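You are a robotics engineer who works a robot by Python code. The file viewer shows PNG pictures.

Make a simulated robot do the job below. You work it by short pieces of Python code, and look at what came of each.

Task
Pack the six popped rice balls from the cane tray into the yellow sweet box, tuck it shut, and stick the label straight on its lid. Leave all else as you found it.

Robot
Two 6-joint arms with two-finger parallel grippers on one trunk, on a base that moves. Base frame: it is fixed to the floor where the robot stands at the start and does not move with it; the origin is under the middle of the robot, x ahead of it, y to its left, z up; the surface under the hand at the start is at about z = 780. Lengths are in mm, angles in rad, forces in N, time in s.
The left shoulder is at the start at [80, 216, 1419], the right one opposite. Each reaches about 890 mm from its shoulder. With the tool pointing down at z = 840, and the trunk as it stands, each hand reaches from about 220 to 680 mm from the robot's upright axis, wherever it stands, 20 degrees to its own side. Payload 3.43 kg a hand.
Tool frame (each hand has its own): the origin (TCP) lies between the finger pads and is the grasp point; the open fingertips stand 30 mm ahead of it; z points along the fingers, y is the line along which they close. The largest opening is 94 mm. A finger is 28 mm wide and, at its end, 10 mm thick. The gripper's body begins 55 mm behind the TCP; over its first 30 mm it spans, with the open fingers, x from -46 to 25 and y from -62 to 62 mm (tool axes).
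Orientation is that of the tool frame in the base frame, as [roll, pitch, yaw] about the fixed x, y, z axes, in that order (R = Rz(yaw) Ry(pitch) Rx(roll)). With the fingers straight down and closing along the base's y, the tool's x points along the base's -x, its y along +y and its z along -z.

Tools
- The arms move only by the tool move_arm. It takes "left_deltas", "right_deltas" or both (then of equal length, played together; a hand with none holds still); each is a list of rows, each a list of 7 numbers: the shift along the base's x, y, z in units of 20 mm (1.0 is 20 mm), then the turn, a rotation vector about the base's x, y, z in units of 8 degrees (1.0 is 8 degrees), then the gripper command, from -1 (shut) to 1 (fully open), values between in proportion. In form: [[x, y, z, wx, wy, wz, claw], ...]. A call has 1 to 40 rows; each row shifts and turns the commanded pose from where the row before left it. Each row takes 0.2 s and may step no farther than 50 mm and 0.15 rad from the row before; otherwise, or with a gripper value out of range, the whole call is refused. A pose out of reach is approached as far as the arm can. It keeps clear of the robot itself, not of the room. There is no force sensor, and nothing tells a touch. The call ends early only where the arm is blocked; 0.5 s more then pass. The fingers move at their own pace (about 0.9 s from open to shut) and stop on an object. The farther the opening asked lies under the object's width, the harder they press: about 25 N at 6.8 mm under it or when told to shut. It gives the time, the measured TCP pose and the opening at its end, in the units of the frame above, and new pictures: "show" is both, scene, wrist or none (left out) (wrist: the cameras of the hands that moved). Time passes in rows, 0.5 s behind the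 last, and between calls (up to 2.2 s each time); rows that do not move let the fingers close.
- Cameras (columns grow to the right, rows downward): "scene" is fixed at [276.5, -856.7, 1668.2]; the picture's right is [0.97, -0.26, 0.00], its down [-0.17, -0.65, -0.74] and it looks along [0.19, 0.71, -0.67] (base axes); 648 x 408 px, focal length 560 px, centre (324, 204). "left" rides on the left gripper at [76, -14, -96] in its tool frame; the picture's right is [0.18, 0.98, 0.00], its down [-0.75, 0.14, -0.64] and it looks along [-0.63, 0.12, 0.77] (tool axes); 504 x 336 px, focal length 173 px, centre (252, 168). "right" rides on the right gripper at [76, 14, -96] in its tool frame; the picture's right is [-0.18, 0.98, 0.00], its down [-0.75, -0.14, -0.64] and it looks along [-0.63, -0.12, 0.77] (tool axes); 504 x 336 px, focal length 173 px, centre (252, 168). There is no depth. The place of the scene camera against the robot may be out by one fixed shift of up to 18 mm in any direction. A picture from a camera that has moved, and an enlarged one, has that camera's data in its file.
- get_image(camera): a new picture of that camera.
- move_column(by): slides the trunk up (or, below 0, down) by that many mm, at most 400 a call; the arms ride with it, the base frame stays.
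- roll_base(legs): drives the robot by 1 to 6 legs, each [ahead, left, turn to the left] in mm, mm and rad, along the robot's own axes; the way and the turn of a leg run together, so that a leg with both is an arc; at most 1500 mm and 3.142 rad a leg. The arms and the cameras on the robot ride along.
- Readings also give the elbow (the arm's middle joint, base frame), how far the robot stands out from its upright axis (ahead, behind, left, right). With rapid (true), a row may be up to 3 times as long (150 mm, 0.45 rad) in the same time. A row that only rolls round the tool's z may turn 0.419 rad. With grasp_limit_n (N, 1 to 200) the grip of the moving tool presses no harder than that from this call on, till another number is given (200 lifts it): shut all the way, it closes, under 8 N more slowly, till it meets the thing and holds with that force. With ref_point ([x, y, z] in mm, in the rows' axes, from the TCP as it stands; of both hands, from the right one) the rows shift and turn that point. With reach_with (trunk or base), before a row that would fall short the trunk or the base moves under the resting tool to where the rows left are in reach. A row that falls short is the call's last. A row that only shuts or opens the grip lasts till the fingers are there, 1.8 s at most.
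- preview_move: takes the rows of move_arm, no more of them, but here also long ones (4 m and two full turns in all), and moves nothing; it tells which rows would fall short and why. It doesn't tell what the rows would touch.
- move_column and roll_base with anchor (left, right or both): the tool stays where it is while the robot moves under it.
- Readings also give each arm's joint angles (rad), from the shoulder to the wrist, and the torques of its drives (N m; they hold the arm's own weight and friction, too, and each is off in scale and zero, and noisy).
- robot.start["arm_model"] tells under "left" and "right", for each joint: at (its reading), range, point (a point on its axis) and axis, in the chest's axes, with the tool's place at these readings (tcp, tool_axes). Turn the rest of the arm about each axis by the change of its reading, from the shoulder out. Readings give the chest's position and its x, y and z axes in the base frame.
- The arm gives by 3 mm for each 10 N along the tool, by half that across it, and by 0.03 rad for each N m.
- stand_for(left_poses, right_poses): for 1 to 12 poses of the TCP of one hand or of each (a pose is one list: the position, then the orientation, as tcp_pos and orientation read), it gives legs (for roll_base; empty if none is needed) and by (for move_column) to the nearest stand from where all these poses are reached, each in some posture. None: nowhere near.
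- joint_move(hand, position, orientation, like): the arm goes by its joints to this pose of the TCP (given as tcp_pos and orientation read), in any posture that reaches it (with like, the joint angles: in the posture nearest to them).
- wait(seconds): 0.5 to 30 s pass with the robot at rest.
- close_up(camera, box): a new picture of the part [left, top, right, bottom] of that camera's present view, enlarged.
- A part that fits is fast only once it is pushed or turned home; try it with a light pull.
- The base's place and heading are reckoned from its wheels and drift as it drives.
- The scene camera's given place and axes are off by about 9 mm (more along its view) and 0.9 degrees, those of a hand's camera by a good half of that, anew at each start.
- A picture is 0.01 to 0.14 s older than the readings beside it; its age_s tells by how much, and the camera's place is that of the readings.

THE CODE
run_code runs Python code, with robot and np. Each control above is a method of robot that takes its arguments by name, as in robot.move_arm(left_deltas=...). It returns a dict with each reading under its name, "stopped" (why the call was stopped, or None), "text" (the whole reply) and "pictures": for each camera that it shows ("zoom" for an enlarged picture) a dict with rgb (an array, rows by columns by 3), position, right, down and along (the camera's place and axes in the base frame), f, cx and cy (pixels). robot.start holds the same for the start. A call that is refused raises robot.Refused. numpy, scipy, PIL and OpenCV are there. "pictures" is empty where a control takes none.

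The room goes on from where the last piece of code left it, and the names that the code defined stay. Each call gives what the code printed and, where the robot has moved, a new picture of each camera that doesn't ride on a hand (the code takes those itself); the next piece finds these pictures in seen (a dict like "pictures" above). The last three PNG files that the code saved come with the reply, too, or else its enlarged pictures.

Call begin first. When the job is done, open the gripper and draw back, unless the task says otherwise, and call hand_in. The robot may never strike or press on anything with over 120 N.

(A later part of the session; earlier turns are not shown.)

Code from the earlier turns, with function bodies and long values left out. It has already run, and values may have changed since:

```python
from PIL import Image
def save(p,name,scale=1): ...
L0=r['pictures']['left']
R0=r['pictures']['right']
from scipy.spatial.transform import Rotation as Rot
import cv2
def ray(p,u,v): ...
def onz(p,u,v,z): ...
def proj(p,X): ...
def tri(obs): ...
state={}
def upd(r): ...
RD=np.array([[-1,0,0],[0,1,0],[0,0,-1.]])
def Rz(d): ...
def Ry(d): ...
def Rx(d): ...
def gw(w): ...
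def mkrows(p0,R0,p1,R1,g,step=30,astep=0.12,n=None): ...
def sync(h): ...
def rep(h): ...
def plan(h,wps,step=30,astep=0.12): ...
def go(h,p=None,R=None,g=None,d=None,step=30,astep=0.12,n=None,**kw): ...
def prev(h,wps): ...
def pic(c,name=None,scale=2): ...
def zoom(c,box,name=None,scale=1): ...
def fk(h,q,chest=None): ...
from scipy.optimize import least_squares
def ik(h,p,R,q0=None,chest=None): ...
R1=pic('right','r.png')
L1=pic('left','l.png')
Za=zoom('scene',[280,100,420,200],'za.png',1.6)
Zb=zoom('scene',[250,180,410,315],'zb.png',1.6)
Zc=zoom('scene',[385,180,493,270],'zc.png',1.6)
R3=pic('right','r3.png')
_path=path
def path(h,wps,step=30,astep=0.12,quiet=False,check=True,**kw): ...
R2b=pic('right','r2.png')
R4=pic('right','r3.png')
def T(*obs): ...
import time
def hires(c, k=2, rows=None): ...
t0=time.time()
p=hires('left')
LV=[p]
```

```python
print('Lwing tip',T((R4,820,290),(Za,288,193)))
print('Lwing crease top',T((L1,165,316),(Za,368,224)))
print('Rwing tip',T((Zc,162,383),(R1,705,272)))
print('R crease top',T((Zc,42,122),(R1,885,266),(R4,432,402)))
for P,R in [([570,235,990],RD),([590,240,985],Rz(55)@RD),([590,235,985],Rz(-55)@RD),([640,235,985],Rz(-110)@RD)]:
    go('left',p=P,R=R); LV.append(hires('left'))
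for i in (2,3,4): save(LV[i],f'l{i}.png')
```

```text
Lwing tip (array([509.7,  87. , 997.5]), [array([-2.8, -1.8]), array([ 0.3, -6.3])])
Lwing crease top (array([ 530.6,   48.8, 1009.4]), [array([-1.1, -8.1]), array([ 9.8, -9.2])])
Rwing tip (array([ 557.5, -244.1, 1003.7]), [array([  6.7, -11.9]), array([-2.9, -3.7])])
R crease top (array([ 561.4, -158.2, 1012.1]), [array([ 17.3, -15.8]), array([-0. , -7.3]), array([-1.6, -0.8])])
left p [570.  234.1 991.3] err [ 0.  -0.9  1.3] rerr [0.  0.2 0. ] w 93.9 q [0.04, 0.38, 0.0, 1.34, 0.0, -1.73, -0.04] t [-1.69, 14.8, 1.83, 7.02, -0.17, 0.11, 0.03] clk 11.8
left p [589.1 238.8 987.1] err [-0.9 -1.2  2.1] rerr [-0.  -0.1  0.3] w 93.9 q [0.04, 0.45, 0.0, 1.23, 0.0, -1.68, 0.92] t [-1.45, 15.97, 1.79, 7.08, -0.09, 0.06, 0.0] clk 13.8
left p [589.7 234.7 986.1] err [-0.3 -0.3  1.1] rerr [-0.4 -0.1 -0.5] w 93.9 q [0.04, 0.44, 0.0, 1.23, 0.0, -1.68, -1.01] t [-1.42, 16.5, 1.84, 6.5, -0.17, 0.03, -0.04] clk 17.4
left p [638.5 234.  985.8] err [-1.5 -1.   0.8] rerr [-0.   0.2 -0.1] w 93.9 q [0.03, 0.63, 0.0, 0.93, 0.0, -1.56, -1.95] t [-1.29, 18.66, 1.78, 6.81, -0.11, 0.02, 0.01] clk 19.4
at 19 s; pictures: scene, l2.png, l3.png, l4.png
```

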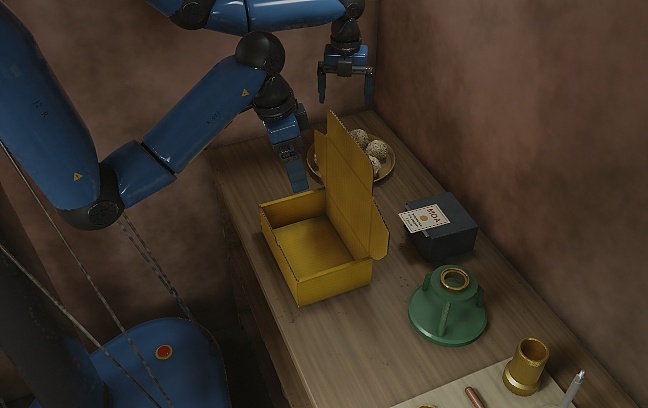

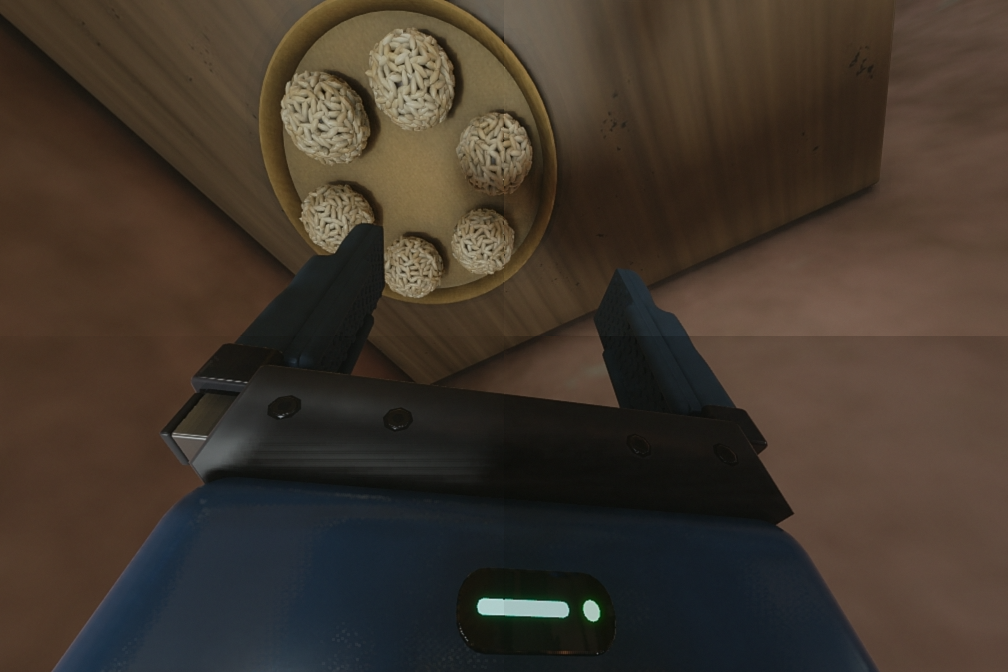

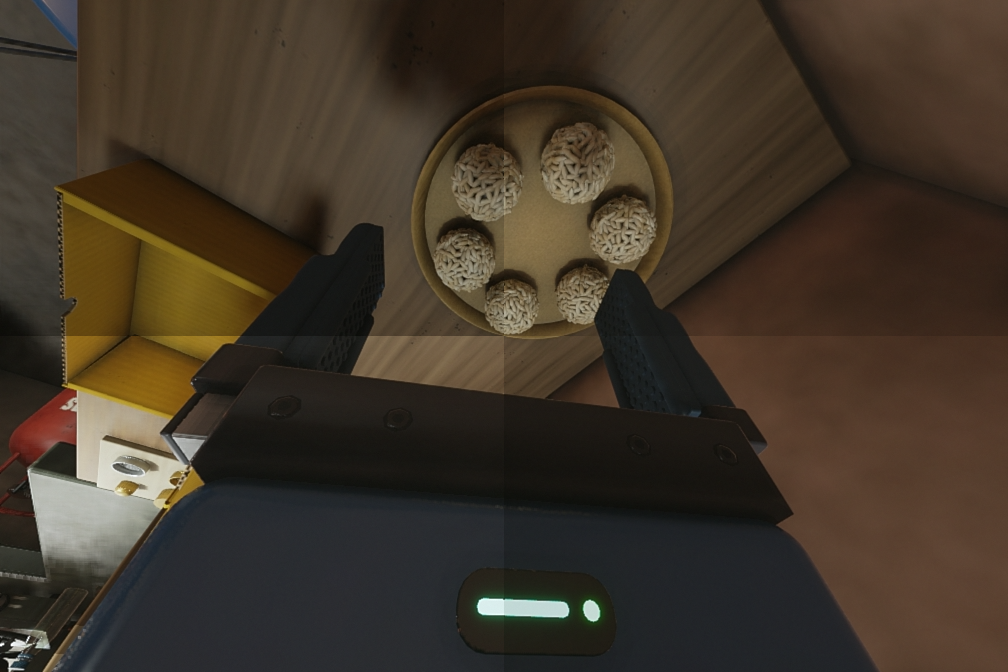

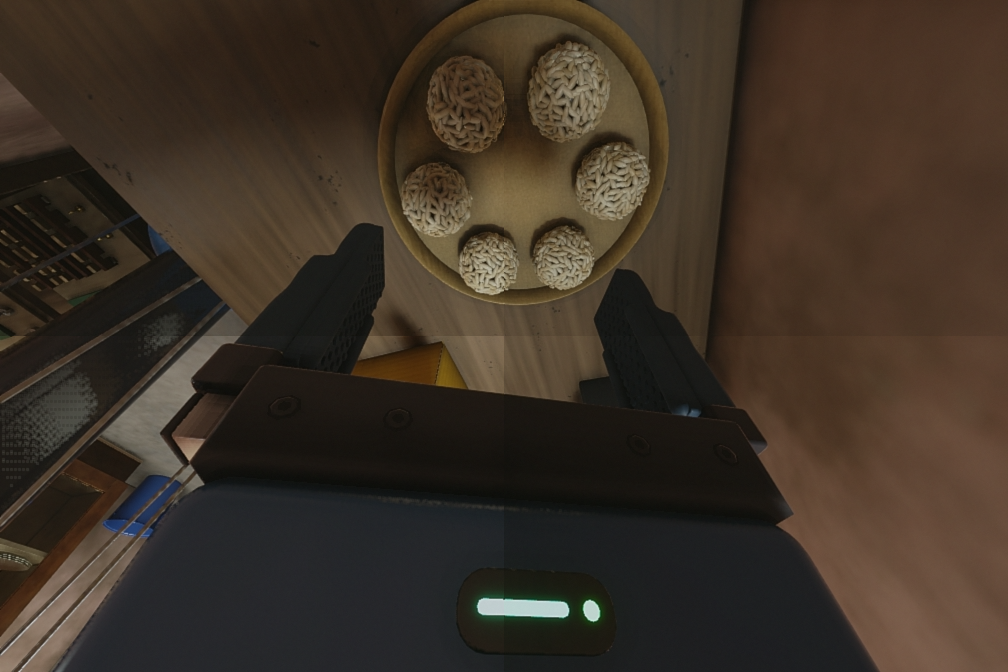

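```python
for P,R in [([610,235,985],Rz(0)@RD),([590,230,960],Ry(-25)@RD),([600,230,960],Rx(-22)@RD),([620,225,960],Ry(12)@RD)]:
    go('left',p=P,R=R); LV.append(hires('left'))
def warp(p,z,x0,x1,y0,y1,res=0.5):
    xs=np.arange(x0,x1,res); ys=np.arange(y0,y1,res)
    X,Y=np.meshgrid(xs[::-1],ys[::-1],indexing='ij')  # up = +x, left=+y
    d=np.stack([X,Y,np.full_like(X,z)],-1)-np.array(p['position'])
    zc=d@np.array(p['along']); zc=np.where(zc<1,1e-3,zc)
    u=p['cx']+p['f']*(d@np.array(p['right']))/zc; v=p['cy']+p['f']*(d@np.array(p['down']))/zc
    im=cv2.remap(np.asarray(p['rgb']),(u-0.5).astype(np.float32),(v-0.5).astype(np.float32),cv2.INTER_CUBIC)
    return im,u,v,X,Y
sift=cv2.SIFT_create(contrastThreshold=0.015)
def feats(p,z,box,res=0.6):
    im,u,v,X,Y=warp(p,z,*box,res); g=cv2.createCLAHE(2.0,(8,8)).apply(cv2.cvtColor(im,cv2.COLOR_RGB2GRAY))
    k,d=sift.detectAndCompute(g,None); pts=np.array([q.pt for q in k],np.float32)
    f=lambda A: cv2.remap(A.astype(np.float32),pts[:,:1].copy(),pts[:,1:].copy(),cv2.INTER_LINEAR)[:,0]
    return np.c_[f(u),f(v)],d,np.c_[f(X),f(Y)]
def matchall(V,z,box,maxd=35):
    F=[feats(p,z,box) for p in V]; M=[]; bf=cv2.BFMatcher()
    for i in range(len(V)):
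        for j in range(i+1,len(V)):
            for a,b in bf.knnMatch(F[i][1],F[j][1],k=2):
                if a.distance<0.72*b.distance and np.linalg.norm(F[i][2][a.queryIdx]-F[j][2][a.trainIdx])<maxd:
                    M.append((i,j,*F[i][0][a.queryIdx],*F[j][0][a.trainIdx]))
    return np.array(M)
ML=matchall(LV,810,(380,780,60,400))
from collections import Counter
print(len(ML),Counter((int(a),int(b)) for a,b in ML[:,:2]))
```

```text
left p [607.7 234.3 985.1] err [-2.3 -0.7  0.1] rerr [-0.  0. -0.] w 93.9 q [0.04, 0.51, 0.0, 1.13, 0.0, -1.64, -0.04] t [-0.7, 17.75, 1.82, 6.62, -0.06, 0.11, -0.02] clk 23.1
left p [588.9 229.4 960.9] err [-1.1 -0.6  0.9] rerr [ 0.2 -0.1 -0. ] w 93.9 q [0.03, 0.18, 0.0, 1.48, 0.01, -1.23, -0.04] t [-1.24, 12.48, 1.79, 7.07, -0.11, 0.6, -0.02] clk 24.3
left p [597.8 227.9 960.4] err [-2.2 -2.1  0.4] rerr [-0.2 -0.1  0. ] w 93.9 q [0.17, 0.52, 0.0, 0.99, 0.38, -1.58, -0.18] t [-1.51, 17.22, 1.88, 6.88, 0.27, -0.03, 0.02] clk 25.8
left p [618.6 223.3 961.3] err [-1.4 -1.7  1.3] rerr [-0.1 -0.  -0.3] w 93.9 q [0.02, 0.78, 0.0, 0.54, 0.0, -1.53, -0.02] t [-0.95, 19.89, 1.83, 6.27, 0.0, -0.28, -0.06] clk 27.2
4220 Counter({(1, 5): 293, (5, 8): 271, (1, 6): 246, (5, 7): 239, (3, 7): 230, (1, 7): 219, (0, 6): 217, (0, 1): 200, (6, 7): 187, (1, 8): 169, (3, 5): 151, (2, 8): 141, (7, 8): 131, (2, 5): 126, (5, 6): 126, (1, 3): 119, (1, 2): 104, (0, 5): 90, (0, 7): 89, (3, 8): 84, (2, 7): 77, (3, 6): 77, (3, 4): 73, (2, 6): 68, (6, 8): 65, (0, 8): 55, (2, 3): 54, (4, 7): 53, (0, 2): 50, (4, 8): 48, (0, 3): 43, (4, 5): 43, (2, 4): 30, (1, 4): 26, (4, 6): 17, (0, 4): 9})
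at 27 s; pictures: scene, 083_zoom.png, 084_zoom.png, 085_zoom.png
```

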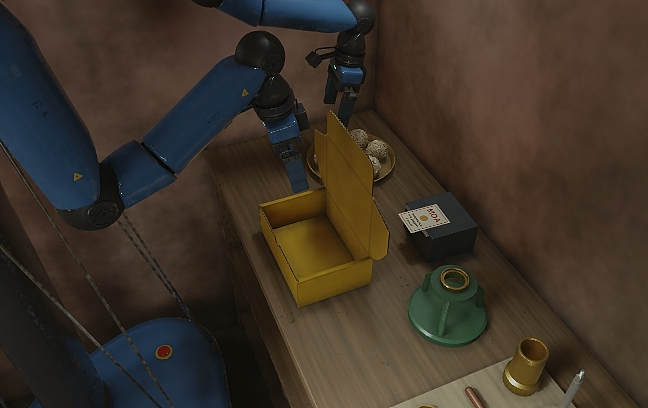

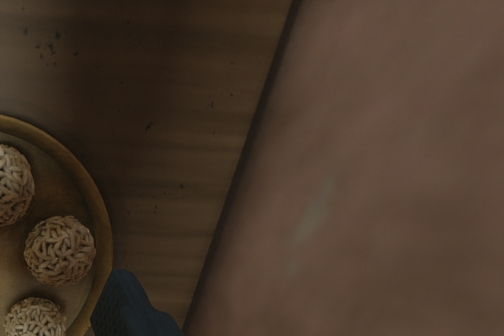

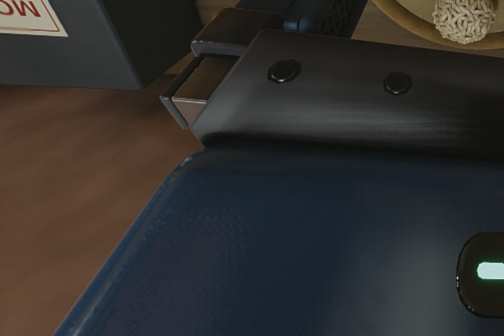

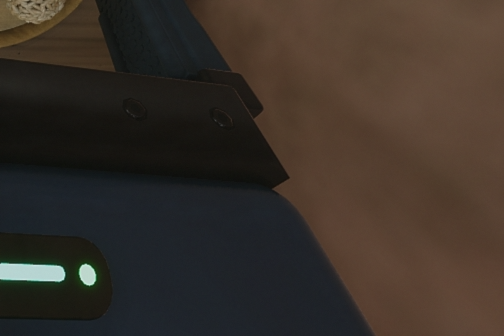

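```python
def camR(p): return np.array([p['right'],p['down'],p['along']],float).T
def corr(p,x):
    C=camR(p); q=dict(p); q['position']=np.array(p['position'],float)+C@x[:3]
    C2=C@Rot.from_rotvec(np.radians(x[3:6])).as_matrix(); q['right'],q['down'],q['along']=C2.T; return q
def pairres(V,M,getX=False):
    O=np.array([p['position'] for p in V],float); C=np.array([camR(p) for p in V]); K=np.array([[p['f'],p['cx'],p['cy']] for p in V])
    i=M[:,0].astype(int); j=M[:,1].astype(int)
    def rr(i,uv):
        d=np.c_[(uv-K[i,1:])/K[i,:1],np.ones(len(i))]; d=np.einsum('nij,nj->ni',C[i],d); return d/np.linalg.norm(d,axis=1)[:,None]
    a=rr(i,M[:,2:4]); b=rr(j,M[:,4:6]); n=np.cross(a,b); nn=np.linalg.norm(n,axis=1)+1e-9; w=O[j]-O[i]
    dist=np.einsum('ni,ni->n',w,n)/nn
    if getX:
        t=np.einsum('ni,ni->n',np.cross(w,b),n)/nn**2; return dist,O[i]+a*t[:,None],nn
    return dist
def fitmount(V,M,sp=0.6,sr=0.08):
    n=len(V); x=np.zeros(6+6*n); MM=M
    for it,th in enumerate((8,2,0.8)):
        def VV(x): return [corr(corr(p,x[:6]),x[6+6*k:12+6*k]) for k,p in enumerate(V)]
        d,X,nn=pairres(VV(x),M,True); MM=M[(abs(d)<th)&(nn>0.08)&(X[:,2]>740)&(X[:,2]<1100)]
        def f(x):
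            e=x[6:].reshape(n,6)
            return np.r_[pairres(VV(x),MM)/0.6,x[:3]/5,x[3:6]/0.6,(e[:,:3]/sp).ravel(),(e[:,3:]/sr).ravel()]
        s=least_squares(f,x,loss='soft_l1'); x=s.x
        print(len(MM),np.round(x[:6],2).tolist(),np.median(abs(pairres(VV(x),MM))))
    cov=np.linalg.inv(s.jac.T@s.jac); print('sd',np.round(np.sqrt(np.diag(cov))[:6],2).tolist()); print(np.round(x[6:].reshape(n,6),2).tolist())
    return x[:6],VV(x),MM
xL,LVc,MLc=fitmount(LV,ML)
d,X,nn=pairres(LVc,MLc,True); XL=X[nn>0.25]
print(np.histogram(XL[:,2],bins=np.arange(770,850,4)))
Image.new('RGB',(8,8)).save('dummy.png')
```

```text
3899 [-7.22, -0.24, 112.46, 0.0, 0.8, -0.21] 0.0222436460084986
4025 [-8.1, -0.84, 124.76, -0.32, 1.1, -0.53] 0.009437627478847972
4040 [-8.19, -1.1, 126.74, -0.57, 1.35, -0.68] 0.007280940126710627
sd [1.74, 1.58, 2.47, 0.71, 1.07, 0.84]
[[23.83, 35.72, 105.81, -0.0, 0.0, 0.0], [-9.6, 4.05, 26.31, -0.0, -0.0, -0.0], [-6.57, -20.72, -0.87, 0.0, -0.0, -0.0], [6.05, -1.93, 17.09, 0.0, 0.0, 0.0], [-28.44, 0.1, 17.32, 0.0, -0.0, -0.0], [-0.08, -20.29, -0.44, 0.0, 0.0, -0.0], [-0.66, 8.59, -0.32, -0.0, -0.0, -0.0], [0.73, 0.73, -9.05, -0.0, -0.0, 0.0], [11.76, -14.61, -21.56, 0.0, 0.0, -0.0]]
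(array([0, 0, 0, 0, 0, 0, 0, 0, 0, 0, 0, 0, 0, 0, 0, 0, 0, 0, 0]), array([770, 774, 778, 782, 786, 790, 794, 798, 802, 806, 810, 814, 818,
       822, 826, 830, 834, 838, 842, 846]))
at 27 s; pictures: dummy.png
```

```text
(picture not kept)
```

```python
def fitmount(V,M,sp=0.5,sr=0.08):
    n=len(V); x=np.zeros(6+6*n)
    O=np.array([p['position'] for p in V],float)
    def VV(x): return [corr(corr(p,x[:6]),x[6+6*k:12+6*k]) for k,p in enumerate(V)]
    def ang(x,M):
        W=VV(x); d,X,nn=pairres(W,M,True); O=np.array([p['position'] for p in W])
        dep=0.5*(np.linalg.norm(X-O[M[:,0].astype(int)],axis=1)+np.linalg.norm(X-O[M[:,1].astype(int)],axis=1))
        return d/dep*346,X,nn
    for it,th in enumerate((10,2.5,1.0)):
        d,X,nn=ang(x,M); MM=M[(abs(d)<th)&(nn>0.08)&(X[:,2]>740)&(X[:,2]<1100)]
        def f(x):
            e=x[6:].reshape(n,6); a=ang(x,MM)[0]/0.8; a=a/np.sqrt(np.sqrt(1+a*a))
            return np.r_[a,x[:3]/5,x[3:6]/0.6,(e[:,:3]/sp).ravel(),(e[:,3:]/sr).ravel()]
        s=least_squares(f,x); x=s.x
        print(len(MM),np.round(x[:6],2).tolist(),np.median(abs(ang(x,MM)[0])))
    cov=np.linalg.inv(s.jac.T@s.jac); print('sd',np.round(np.sqrt(np.diag(cov))[:6],2).tolist()); print(np.round(x[6:].reshape(n,6),2).tolist())
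    return x[:6],VV(x),MM
xL,LVc,MLc=fitmount(LV,ML)
d,X,nn=pairres(LVc,MLc,True); XL=X[nn>0.25]
print(np.histogram(XL[:,2],bins=np.arange(770,850,4)))
```

```text
3940 [0.48, 3.78, -1.58, 0.1, 0.79, -0.03] 0.15874748378181935
3906 [0.5, 3.73, -1.54, 0.09, 0.79, -0.02] 0.15462026737461187
3831 [0.53, 3.7, -1.61, 0.09, 0.78, -0.02] 0.15081457636092255
sd [0.38, 0.67, 1.0, 0.07, 0.1, 0.11]
[[0.52, 0.14, 0.03, -0.08, 0.03, 0.04], [-0.46, -0.27, -0.42, 0.03, -0.03, -0.08], [-0.3, -0.07, -0.53, -0.0, -0.09, 0.08], [-0.42, -0.72, 0.46, 0.04, -0.02, -0.02], [0.0, 0.18, -0.23, -0.01, 0.03, -0.02], [0.66, 0.58, 0.07, -0.0, 0.03, 0.0], [-0.29, 0.26, -0.26, -0.03, 0.0, 0.0], [0.2, 0.15, 0.89, 0.01, 0.05, 0.03], [0.09, -0.21, -0.02, 0.06, 0.02, -0.03]]
(array([  0,   4, 131,  31,   1,   1,   2,   2,   2,   3,   7,  15,  45,
        83, 258, 527,   3,   0,   0]), array([770, 774, 778, 782, 786, 790, 794, 798, 802, 806, 810, 814, 818,
       822, 826, 830, 834, 838, 842, 846]))
at 27 s; pictures: none, as the robot has not moved
```

```python
from scipy.cluster.vq import kmeans2
P=XL[(XL[:,2]>812)&(XL[:,2]<836)]
init=np.array([[580,218],[612,158],[618,275],[678,262],[705,205],[672,150.]])
c,lab=kmeans2(P[:,:2],init,minit='matrix'); balls=[]
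for k in range(6):
    Q=P[lab==k]; s=least_squares(lambda x: np.linalg.norm(Q-x[:3],axis=1)-x[3],np.r_[c[k],808,24],loss='soft_l1',f_scale=0.7); balls.append(s.x); print(k,len(Q),s.x)
print('table',np.median(XL[XL[:,2]<788][:,2]))
ims=[]
for k in (3,1):
    im=warp(LVc[k],809,500,780,70,350,0.5)[0].copy()
    for b in balls: cv2.circle(im,(int((350-b[1])*2),int((780-b[0])*2)),49,(255,0,0),1)
    ims.append(im)
Image.fromarray(np.hstack(ims)).save('top.png')
```

```text
0 130 [586.5 224.5 806.8  26.4]
1 268 [617.6 163.8 804.8  27.9]
2 79 [622.6 281.1 807.4  25.3]
3 153 [692.  278.  806.7  25.9]
4 142 [721.2 216.4 808.3  24.4]
5 163 [682.3 158.5 804.5  27.8]
table 780.0623208123209
at 27 s; pictures: top.png
```

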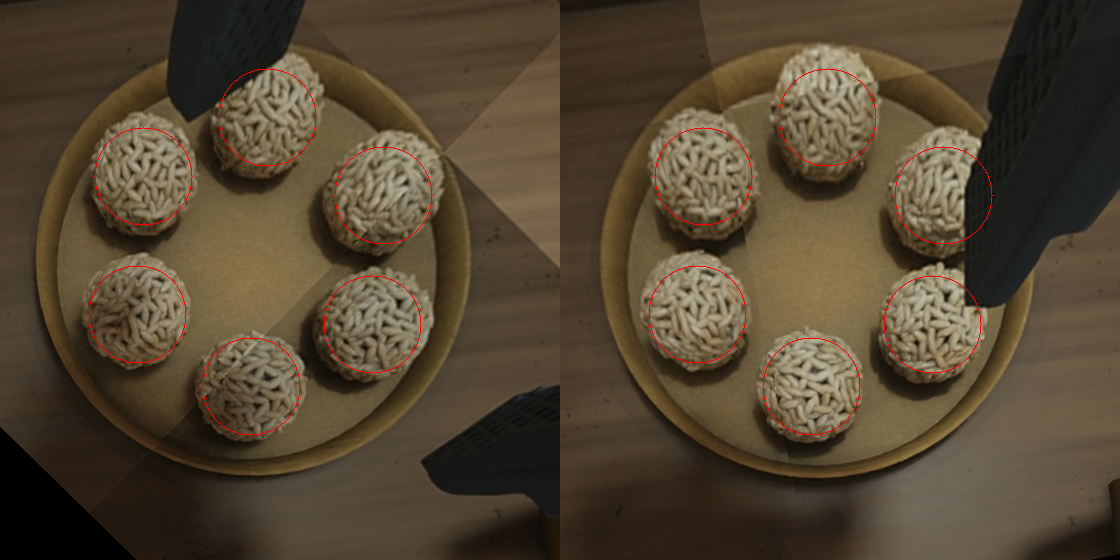

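```python
def noshow(): pass
go('left',p=[590,230,985],R=RD)
RV=[hires('right')]
for P,R in [([440,-345,1050],Ry(-10)@RD),([600,-345,1030],Rz(45)@RD),([670,-300,1030],Rz(80)@RD),([700,-230,1030],Rz(75)@Ry(-10)@RD)]:
    go('right',p=P,R=R); RV.append(hires('right'))
for i in (2,3,4): save(RV[i],f'r{i}.png')
```

```text
left p [587.7 229.7 987.2] err [-2.3 -0.3  2.2] rerr [-0.1 -0.3 -0.4] w 93.9 q [0.03, 0.44, 0.0, 1.24, 0.0, -1.68, -0.04] t [-0.55, 17.0, 1.81, 6.63, -0.13, -0.06, -0.06] clk 28.2
right p [ 441.  -346.3 1048.4] err [ 1.  -1.3 -1.6] rerr [-0.1 -0.3  0.4] w 94.1 q [0.38, 0.03, 0.0, 2.0, 0.07, -1.86, -0.36] t [-0.71, 8.97, -0.09, 5.63, 0.0, 0.33, 0.22] clk 30.6
right p [ 600.7 -344.5 1029. ] err [ 0.7  0.5 -1. ] rerr [-0.3 -0.2  0.1] w 94.1 q [0.24, 0.53, 0.0, 1.23, -0.0, -1.75, -1.03] t [0.07, 18.53, -0.07, 5.69, 0.04, 0.12, 0.22] clk 32.6
right p [ 670.4 -299.7 1028.7] err [ 0.4  0.3 -1.3] rerr [0.1 0.  0.4] w 94.1 q [0.14, 0.77, 0.0, 0.81, 0.0, -1.57, -1.55] t [0.22, 23.01, 0.12, 5.29, 0.05, -0.01, 0.18] clk 34.4
right p [ 701.7 -229.9 1030.1] err [1.7 0.1 0.1] rerr [ 0.  -0.3  0.2] w 94.1 q [0.08, 0.87, 0.0, 0.61, 0.18, -1.44, -1.41] t [-0.55, 23.29, -0.18, 5.07, 0.12, 0.12, 0.2] clk 35.6
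at 36 s; pictures: scene, r2.png, r3.png, r4.png
```

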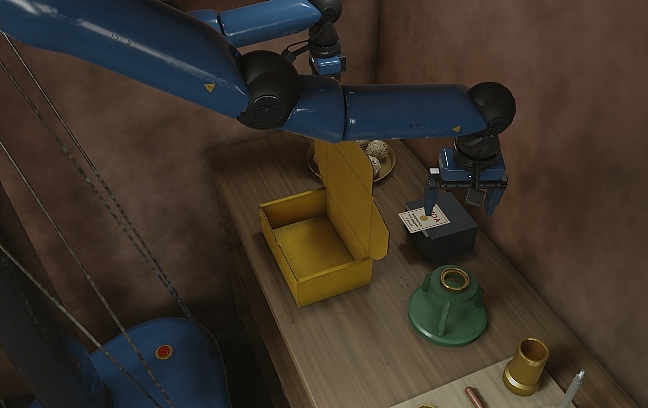

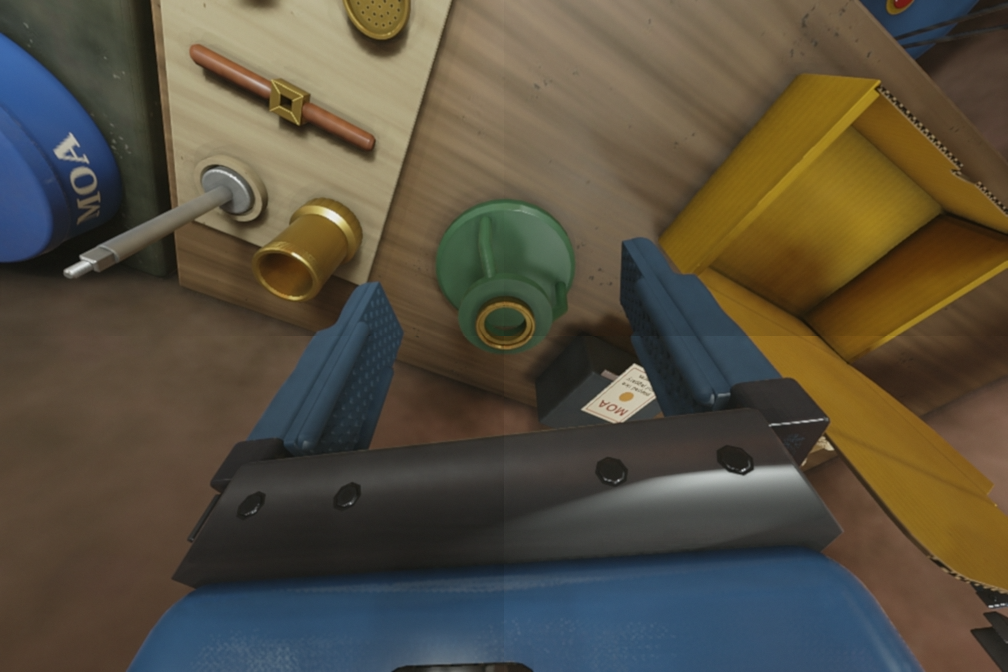

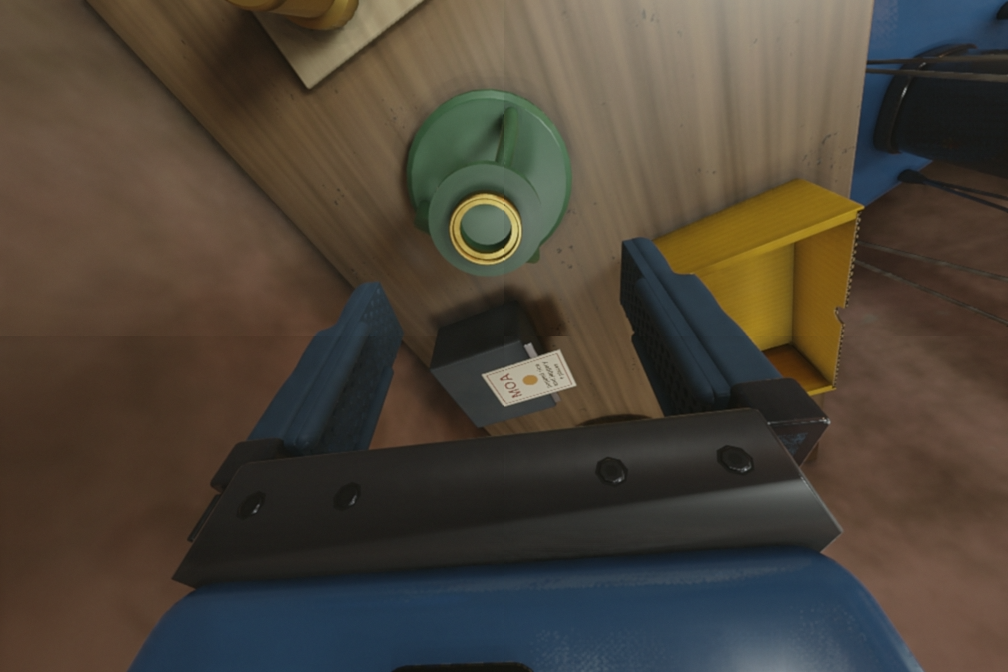

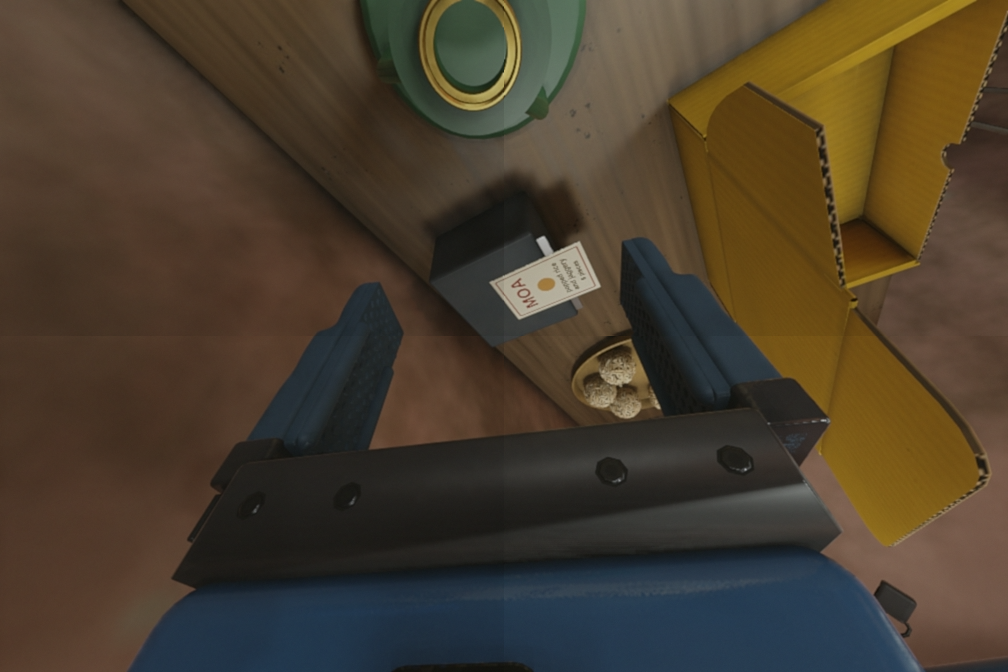

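```python
for P,R in [([715,-130,1020],Rz(85)@Ry(-10)@RD),([690,-300,1030],Rz(55)@Ry(-25)@RD),([620,-360,1030],Rz(0)@RD),([520,-380,1000],Rz(-40)@RD),([500,-350,990],Rz(20)@Ry(-25)@RD)]:
    go('right',p=P,R=R); RV.append(hires('right'))
M1=matchall(RV,781,(340,820,-520,60),25); M2=matchall(RV,855,(620,800,-200,0),25)
MR=np.vstack([M1,M2]); print(len(M1),len(M2),Counter((int(a),int(b)) for a,b in MR[:,:2]))
xR,RVc,MRc=fitmount(RV,MR)
d,X,nn=pairres(RVc,MRc,True); XR=X[nn>0.25]
print(np.histogram(XR[:,2],bins=np.arange(770,870,4)))
for i in (5,6,9): save(RV[i],f'r{i}.png')
```

```text
NOT MOVED: right hand would fall short: row 3, 4 (row 3: the arm is stretched; short by 8.0 mm and 0.017 rad; the last pose is in reach with the trunk moved by -50.0 mm; with reach_with the robot looks for a place from which the rows are in reach)
Traceback (most recent call last):
  File "code17", line 3, in <module>
    go('right',p=P,R=R); RV.append(hires('right'))
    ~~^^^^^^^^^^^^^^^^^
  File "code3", line 42, in go
    return path(h,[w],step,astep,**kw)
  File "code8", line 9, in path
    print('NOT MOVED:',t); raise RuntimeError('unreachable')
                           ^^^^^^^^^^^^^^^^^^^^^^^^^^^^^^^^^
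RuntimeError: unreachable
at 36 s; pictures: scene
```

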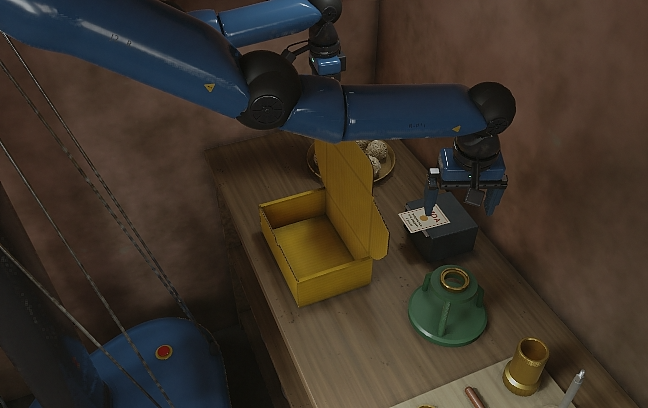

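```python
for P,R in [([690,-320,1030],Rz(55)@Ry(-25)@RD),([620,-365,1030],Rz(0)@RD),([520,-390,1000],Rz(-40)@RD),([500,-370,990],Rz(20)@Ry(-25)@RD)]:
    go('right',p=P,R=R); RV.append(hires('right'))
M1=matchall(RV,781,(340,820,-520,60),25); M2=matchall(RV,855,(620,800,-200,0),25)
MR=np.vstack([M1,M2]); print(len(M1),len(M2),Counter((int(a),int(b)) for a,b in MR[:,:2]))
xR,RVc,MRc=fitmount(RV,MR)
d,X,nn=pairres(RVc,MRc,True); XR=X[nn>0.25]
print(np.histogram(XR[:,2],bins=np.arange(770,870,4)))
for i in (5,6,8): save(RV[i],f'r{i}.png')
```

```text
right p [ 691.6 -319.5 1029.1] err [ 1.6  0.5 -0.9] rerr [ 0.1 -0.2  0.1] w 94.1 q [0.3, 0.74, 0.0, 0.8, 0.42, -1.41, -1.31] t [-0.26, 21.58, -0.19, 5.7, 0.43, 0.08, 0.12] clk 36.9
right p [ 621.4 -365.2 1031.3] err [ 1.4 -0.2  1.3] rerr [-0.3 -0.2  0.2] w 94.1 q [0.27, 0.62, 0.0, 1.08, -0.0, -1.7, -0.27] t [0.01, 20.54, -0.02, 5.33, 0.09, 0.08, 0.12] clk 39.2
right p [ 520.4 -390.3  999.4] err [ 0.4 -0.3 -0.6] rerr [-0.3  0.1  0.3] w 94.1 q [0.38, 0.34, 0.0, 1.44, -0.0, -1.78, 0.32] t [-0.07, 14.7, -0.12, 5.69, 0.11, 0.09, 0.24] clk 40.8
right p [ 499.2 -370.3  990.6] err [-0.8 -0.3  0.6] rerr [-0.1 -0.4 -0. ] w 94.1 q [0.5, 0.08, 0.0, 1.7, 0.33, -1.48, -0.83] t [-0.54, 10.68, -0.07, 6.25, 0.51, 0.4, 0.23] clk 43.3
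1224 385 Counter({(2, 6): 145, (3, 4): 133, (3, 5): 111, (2, 3): 91, (1, 7): 89, (1, 8): 82, (4, 6): 74, (6, 8): 73, (6, 7): 70, (3, 6): 68, (7, 8): 62, (2, 8): 58, (4, 5): 57, (1, 2): 52, (0, 1): 51, (1, 6): 49, (2, 7): 45, (2, 4): 42, (5, 6): 42, (2, 5): 34, (0, 8): 31, (0, 7): 30, (0, 2): 29, (3, 8): 20, (0, 3): 13, (3, 7): 12, (1, 3): 11, (4, 7): 11, (5, 7): 9, (0, 6): 7, (5, 8): 3, (4, 8): 2, (0, 4): 1, (1, 4): 1, (1, 5): 1})
1521 [0.25, -2.83, 3.31, -0.04, 0.25, -0.02] 0.2200210433363849
1425 [0.17, -2.91, 3.38, -0.05, 0.25, -0.01] 0.1987358612219662
1270 [0.06, -2.85, 3.39, -0.04, 0.26, 0.01] 0.1637521772149632
sd [0.62, 1.03, 1.1, 0.09, 0.1, 0.1]
[[0.03, -0.14, -0.05, 0.02, 0.01, 0.02], [-0.05, 0.11, 0.21, -0.04, 0.01, -0.04], [0.18, -0.04, -0.87, 0.03, 0.02, 0.05], [0.17, 0.28, 0.15, -0.04, 0.02, -0.0], [-0.18, -0.04, -0.11, 0.02, -0.01, -0.03], [-0.25, 0.1, -0.02, -0.02, -0.06, 0.01], [0.56, -0.6, 0.9, 0.05, 0.04, 0.02], [-0.32, 0.42, -0.45, -0.03, 0.0, -0.01], [-0.13, -0.12, 0.28, 0.02, -0.02, -0.02]]
(array([  2,   1, 408,  49,  12,  76,  16,   3,   2,   0,   0,   1,   1,
         0,   0,   0,   0,   1,   0,   0,   7, 114,   9,   0]), array([770, 774, 778, 782, 786, 790, 794, 798, 802, 806, 810, 814, 818,
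       822, 826, 830, 834, 838, 842, 846, 850, 854, 858, 862, 866]))
at 43 s; pictures: scene, r5.png, r6.png, r8.png
```

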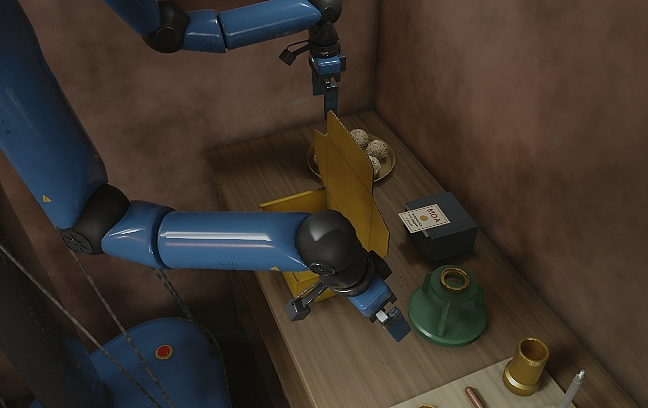

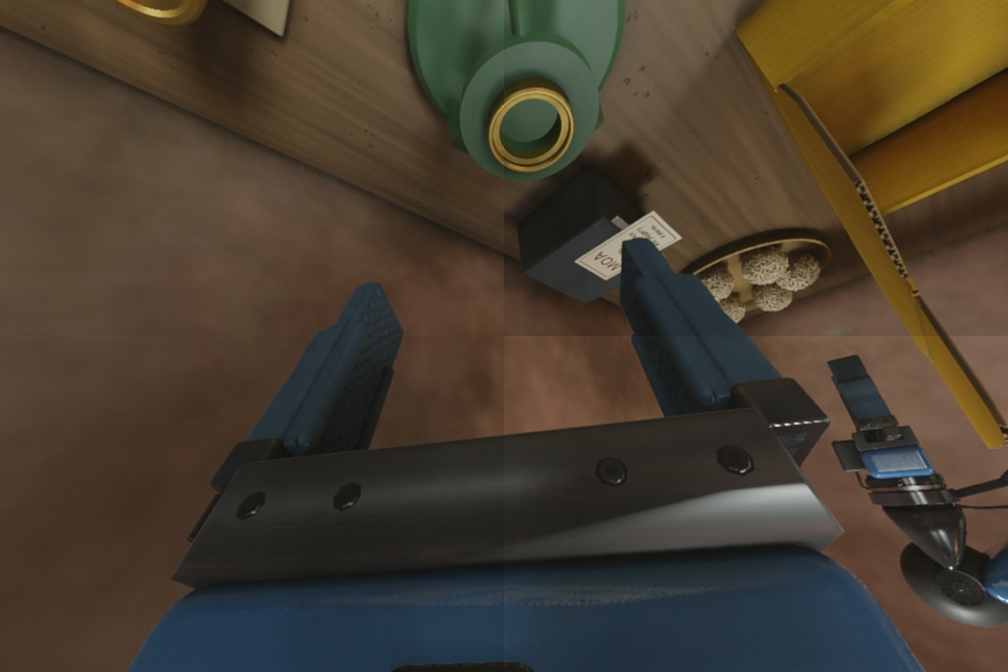

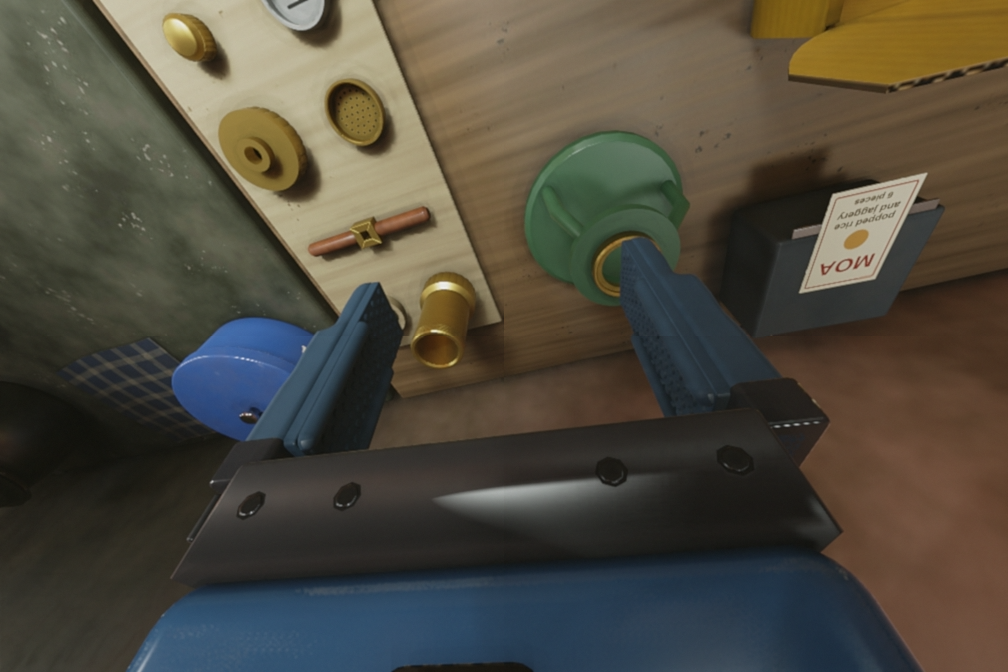

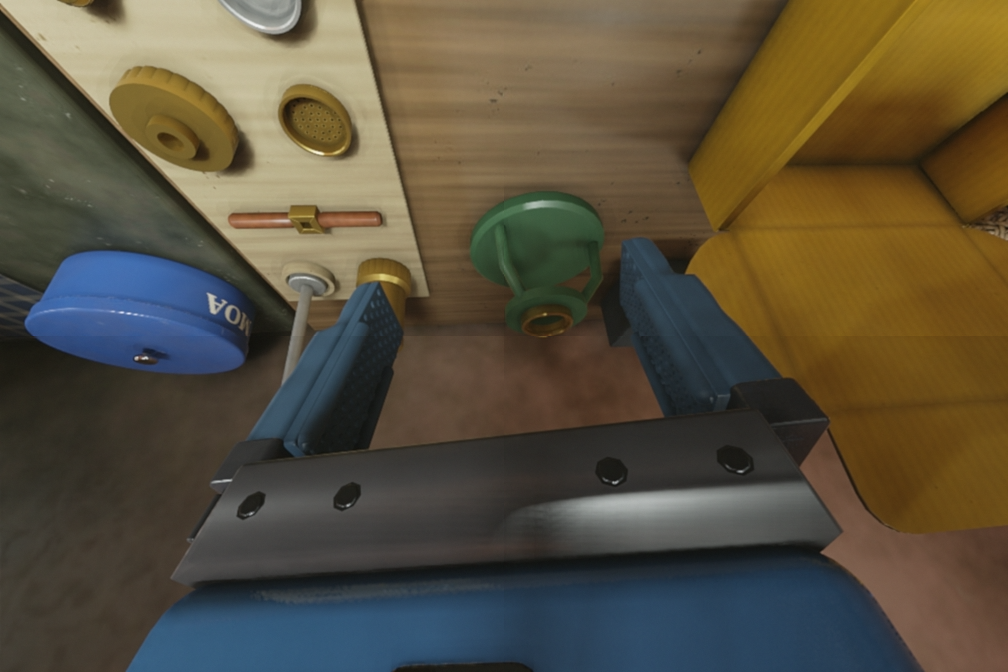

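```python
def T(*obs):
    o=[]
    for p,u,v,*s in obs:
        s=s[0] if s else {504:2,1008:1,648:1.6}[p['rgb'].shape[1]]
        o.append((p,u/s,v/s))
    return tri(o)
A=RVc;B=LVc
pts={
'labFR':([(A[6],833,193),(A[4],580,241),(A[3],558,350)],(Zc,316,384)),
'labFL':([(A[6],927,174),(A[4],599,287),(A[3],576,386)],(Zc,223,245)),
'labBR':([(A[6],799,292),(A[4],490,283),(A[3],482,374)],(Zc,599,306)),
'labBL':([(A[6],875,280),(A[4],519,320),(A[3],503,406)],(Zc,499,175)),
'FRt':([(A[2],880,81),(A[3],862,206),(corr(R4,xR),342,122),(corr(R2b,xR),716,45)],(Zb,365,492)),
'FRb':([(A[2],802,73),(A[3],801,180),(corr(R2b,xR),671,22)],(Zb,367,615)),
'BRb':([(A[2],659,239),(A[4],670,101),(A[5],737,33),(A[8],689,166)],(Zb,713,502)),
'FLt':([(A[3],835,389),(A[4],920,262),(B[3],55,188)],(Zb,174,121)),
'BLb':([(B[4],442,342),(B[0],359,175)],None),
'Rwt':([(A[4],820,125),(A[6],888,90)],(Zc,162,383)),
'Rwl':([(A[4],748,84),(A[6],790,78)],None),
'Rct':([(A[4],853,300),(A[5],916,292)],(Zc,42,122)),
'BRt':([(A[4],705,136),(A[8],716,231),(corr(R2b,xR),692,243)],(Zb,722,378)),
'boardc':([(A[3],309,89),(A[6],503,321),(A[5],283,37),(A[8],428,296)],None),
}
XS=[];US=[];PT={}
for k,(o,s) in pts.items():
    X,res=T(*o); PT[k]=X; print(k,X,res)
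    if s: XS.append(X);US.append((s[0],s[1]/1.6,s[2]/1.6))
# ball centres in scene zoom
for b,uv in [(balls[3],(578,251)),(balls[4],(694,328))]:
    XS.append(b[:3]);US.append((Za,uv[0]/1.6,uv[1]/1.6))
def f(x): return np.r_[np.concatenate([(proj(corr(p,x),X)-[u,v])/p['f']*1200/0.8 for X,(p,u,v) in zip(XS,US)]),x[:3]/12,x[3:]/0.9]
s=least_squares(f,np.zeros(6),loss='soft_l1'); xS=s.x; print(np.round(xS,2).tolist()); print(f(xS)[:-6].reshape(-1,2)*0.8)
```

```text
labFR [ 671.9 -123.4  853.7] [array([-0.1,  0.4]), array([-1.1,  0.6]), array([ 1.2, -0.5])]
labFL [667.8 -65.3 856.6] [array([0.1, 0.1]), array([0.7, 0.2]), array([-0.5, -0.3])]
labBR [ 762.2 -116.2  853.3] [array([ 0.3, -0.2]), array([-0.1, -0.5]), array([-0.1,  0.3])]
labBL [757.3 -58.9 856.9] [array([-0.2, -0.3]), array([-0.8, -0.2]), array([0.6, 0.5])]
FRt [ 419.5 -189.5  857.9] [array([-0.9,  2.1]), array([-0.3,  2.7]), array([-0.5, -0.4]), array([-1.8, -0.5])]
FRb [ 419.  -190.6  786.6] [array([0.7, 0.8]), array([-0.1, -1. ]), array([ 0.1, -0. ])]
BRb [ 571.2 -170.   784.6] [array([0.8, 1.4]), array([-0.6, -0.2]), array([ 0. , -3.8]), array([0.9, 0.5])]
FLt [388.4  40.7 857.5] [array([ 0.4, -1. ]), array([-0.5,  1.4]), array([0.1, 0.2])]
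BLb [542.2  61.  783.7] [array([0.3, 0.4]), array([ 0.5, -0.3])]
Rwt [ 578.6 -225.4  977.8] [array([0.7, 1.7]), array([-2.8,  0.5])]
Rwl [ 578.5 -224.7  925.3] [array([-0.1, -0.2]), array([ 0.3, -0.1])]
Rct [ 570.2 -159.5 1007.2] [array([0.7, 0.2]), array([-0.6, -0.2])]
BRt [ 571.8 -168.7  857.3] [array([-0.2,  2.2]), array([ 2. , -1.3]), array([-1.3,  0.5])]
boardc [ 794.5 -399.4  790.5] [array([-0.5, -0.2]), array([-1.3, -0.3]), array([-1.1, -0.1]), array([ 1.7, -0. ])]
[14.3, -3.27, 7.6, 0.07, 0.06, 0.57]
[[-0.1  0.3]
 [ 1.4 -0.4]
 [ 0.5  0.4]
 [ 1.5 -1. ]
 [-1.   0.8]
 [ 0.9 -1.9]
 [-0.7 -2.8]
 [-0.2  0.1]
 [-0.1  0.9]
 [ 0.4  0.3]
 [-0.7 -0.9]
 [-1.5  1.3]
 [ 0.   0.3]]
at 43 s; pictures: none, as the robot has not moved
```

```python
def cal(p,c): return corr(p,{'left':xL,'right':xR,'scene':xS}[c])
def hi(c,name=None,rows=None):
    p=cal(hires(c,2,rows),c)
    if name: save(p,name)
    return p
def zs(box,name=None,scale=1.6):
    p=cal(zoom('scene',box),'scene')
    if name: save(p,name,scale)
    return p
BC=np.array([480.3,-64.6,0]); BY=7.66
def bw(u,v,z): return BC+Rz(BY)@np.array([u,v,z],float)
def wb(X): return Rz(-BY)@(np.array(X)-BC)
path('right',[dict(p=[420,-440,1020],R=RD),dict(p=[300,-490,1030])])
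go('left',p=[500,220,1000],R=Rz(-50)@Ry(-20)@RD); L5=hi('left','l5.png')
go('left',p=[590,240,1020],R=Rz(-85)@Ry(-30)@RD); L6=hi('left','l6.png')
Z2=zs([250,20,430,200],'z2.png')
```

```text
right p [ 299.7 -491.5 1029.1] err [-0.3 -1.5 -0.9] rerr [-0.  -0.5  0.1] w 94.1 q [0.9, 0.02, 0.0, 1.95, 0.0, -1.97, -0.9] t [-0.7, 9.91, -0.15, 5.14, -0.09, -0.04, 0.21] clk 45.9
left p [ 497.9  220.  1002.3] err [-2.1  0.   2.3] rerr [-0.  -0.3 -0.5] w 93.9 q [0.15, 0.07, 0.0, 1.77, 0.3, -1.65, -0.98] t [-1.06, 10.47, 1.86, 6.66, 0.27, 0.31, 0.03] clk 47.8
left p [ 588.7  240.  1021.6] err [-1.3  0.   1.6] rerr [-0.2 -0.2 -0.2] w 93.9 q [0.25, 0.46, 0.0, 1.23, 0.53, -1.75, -1.66] t [-0.5, 17.27, 1.8, 6.57, 0.59, -0.09, -0.06] clk 49.6
at 50 s; pictures: scene, l5.png, l6.png, z2.png
```

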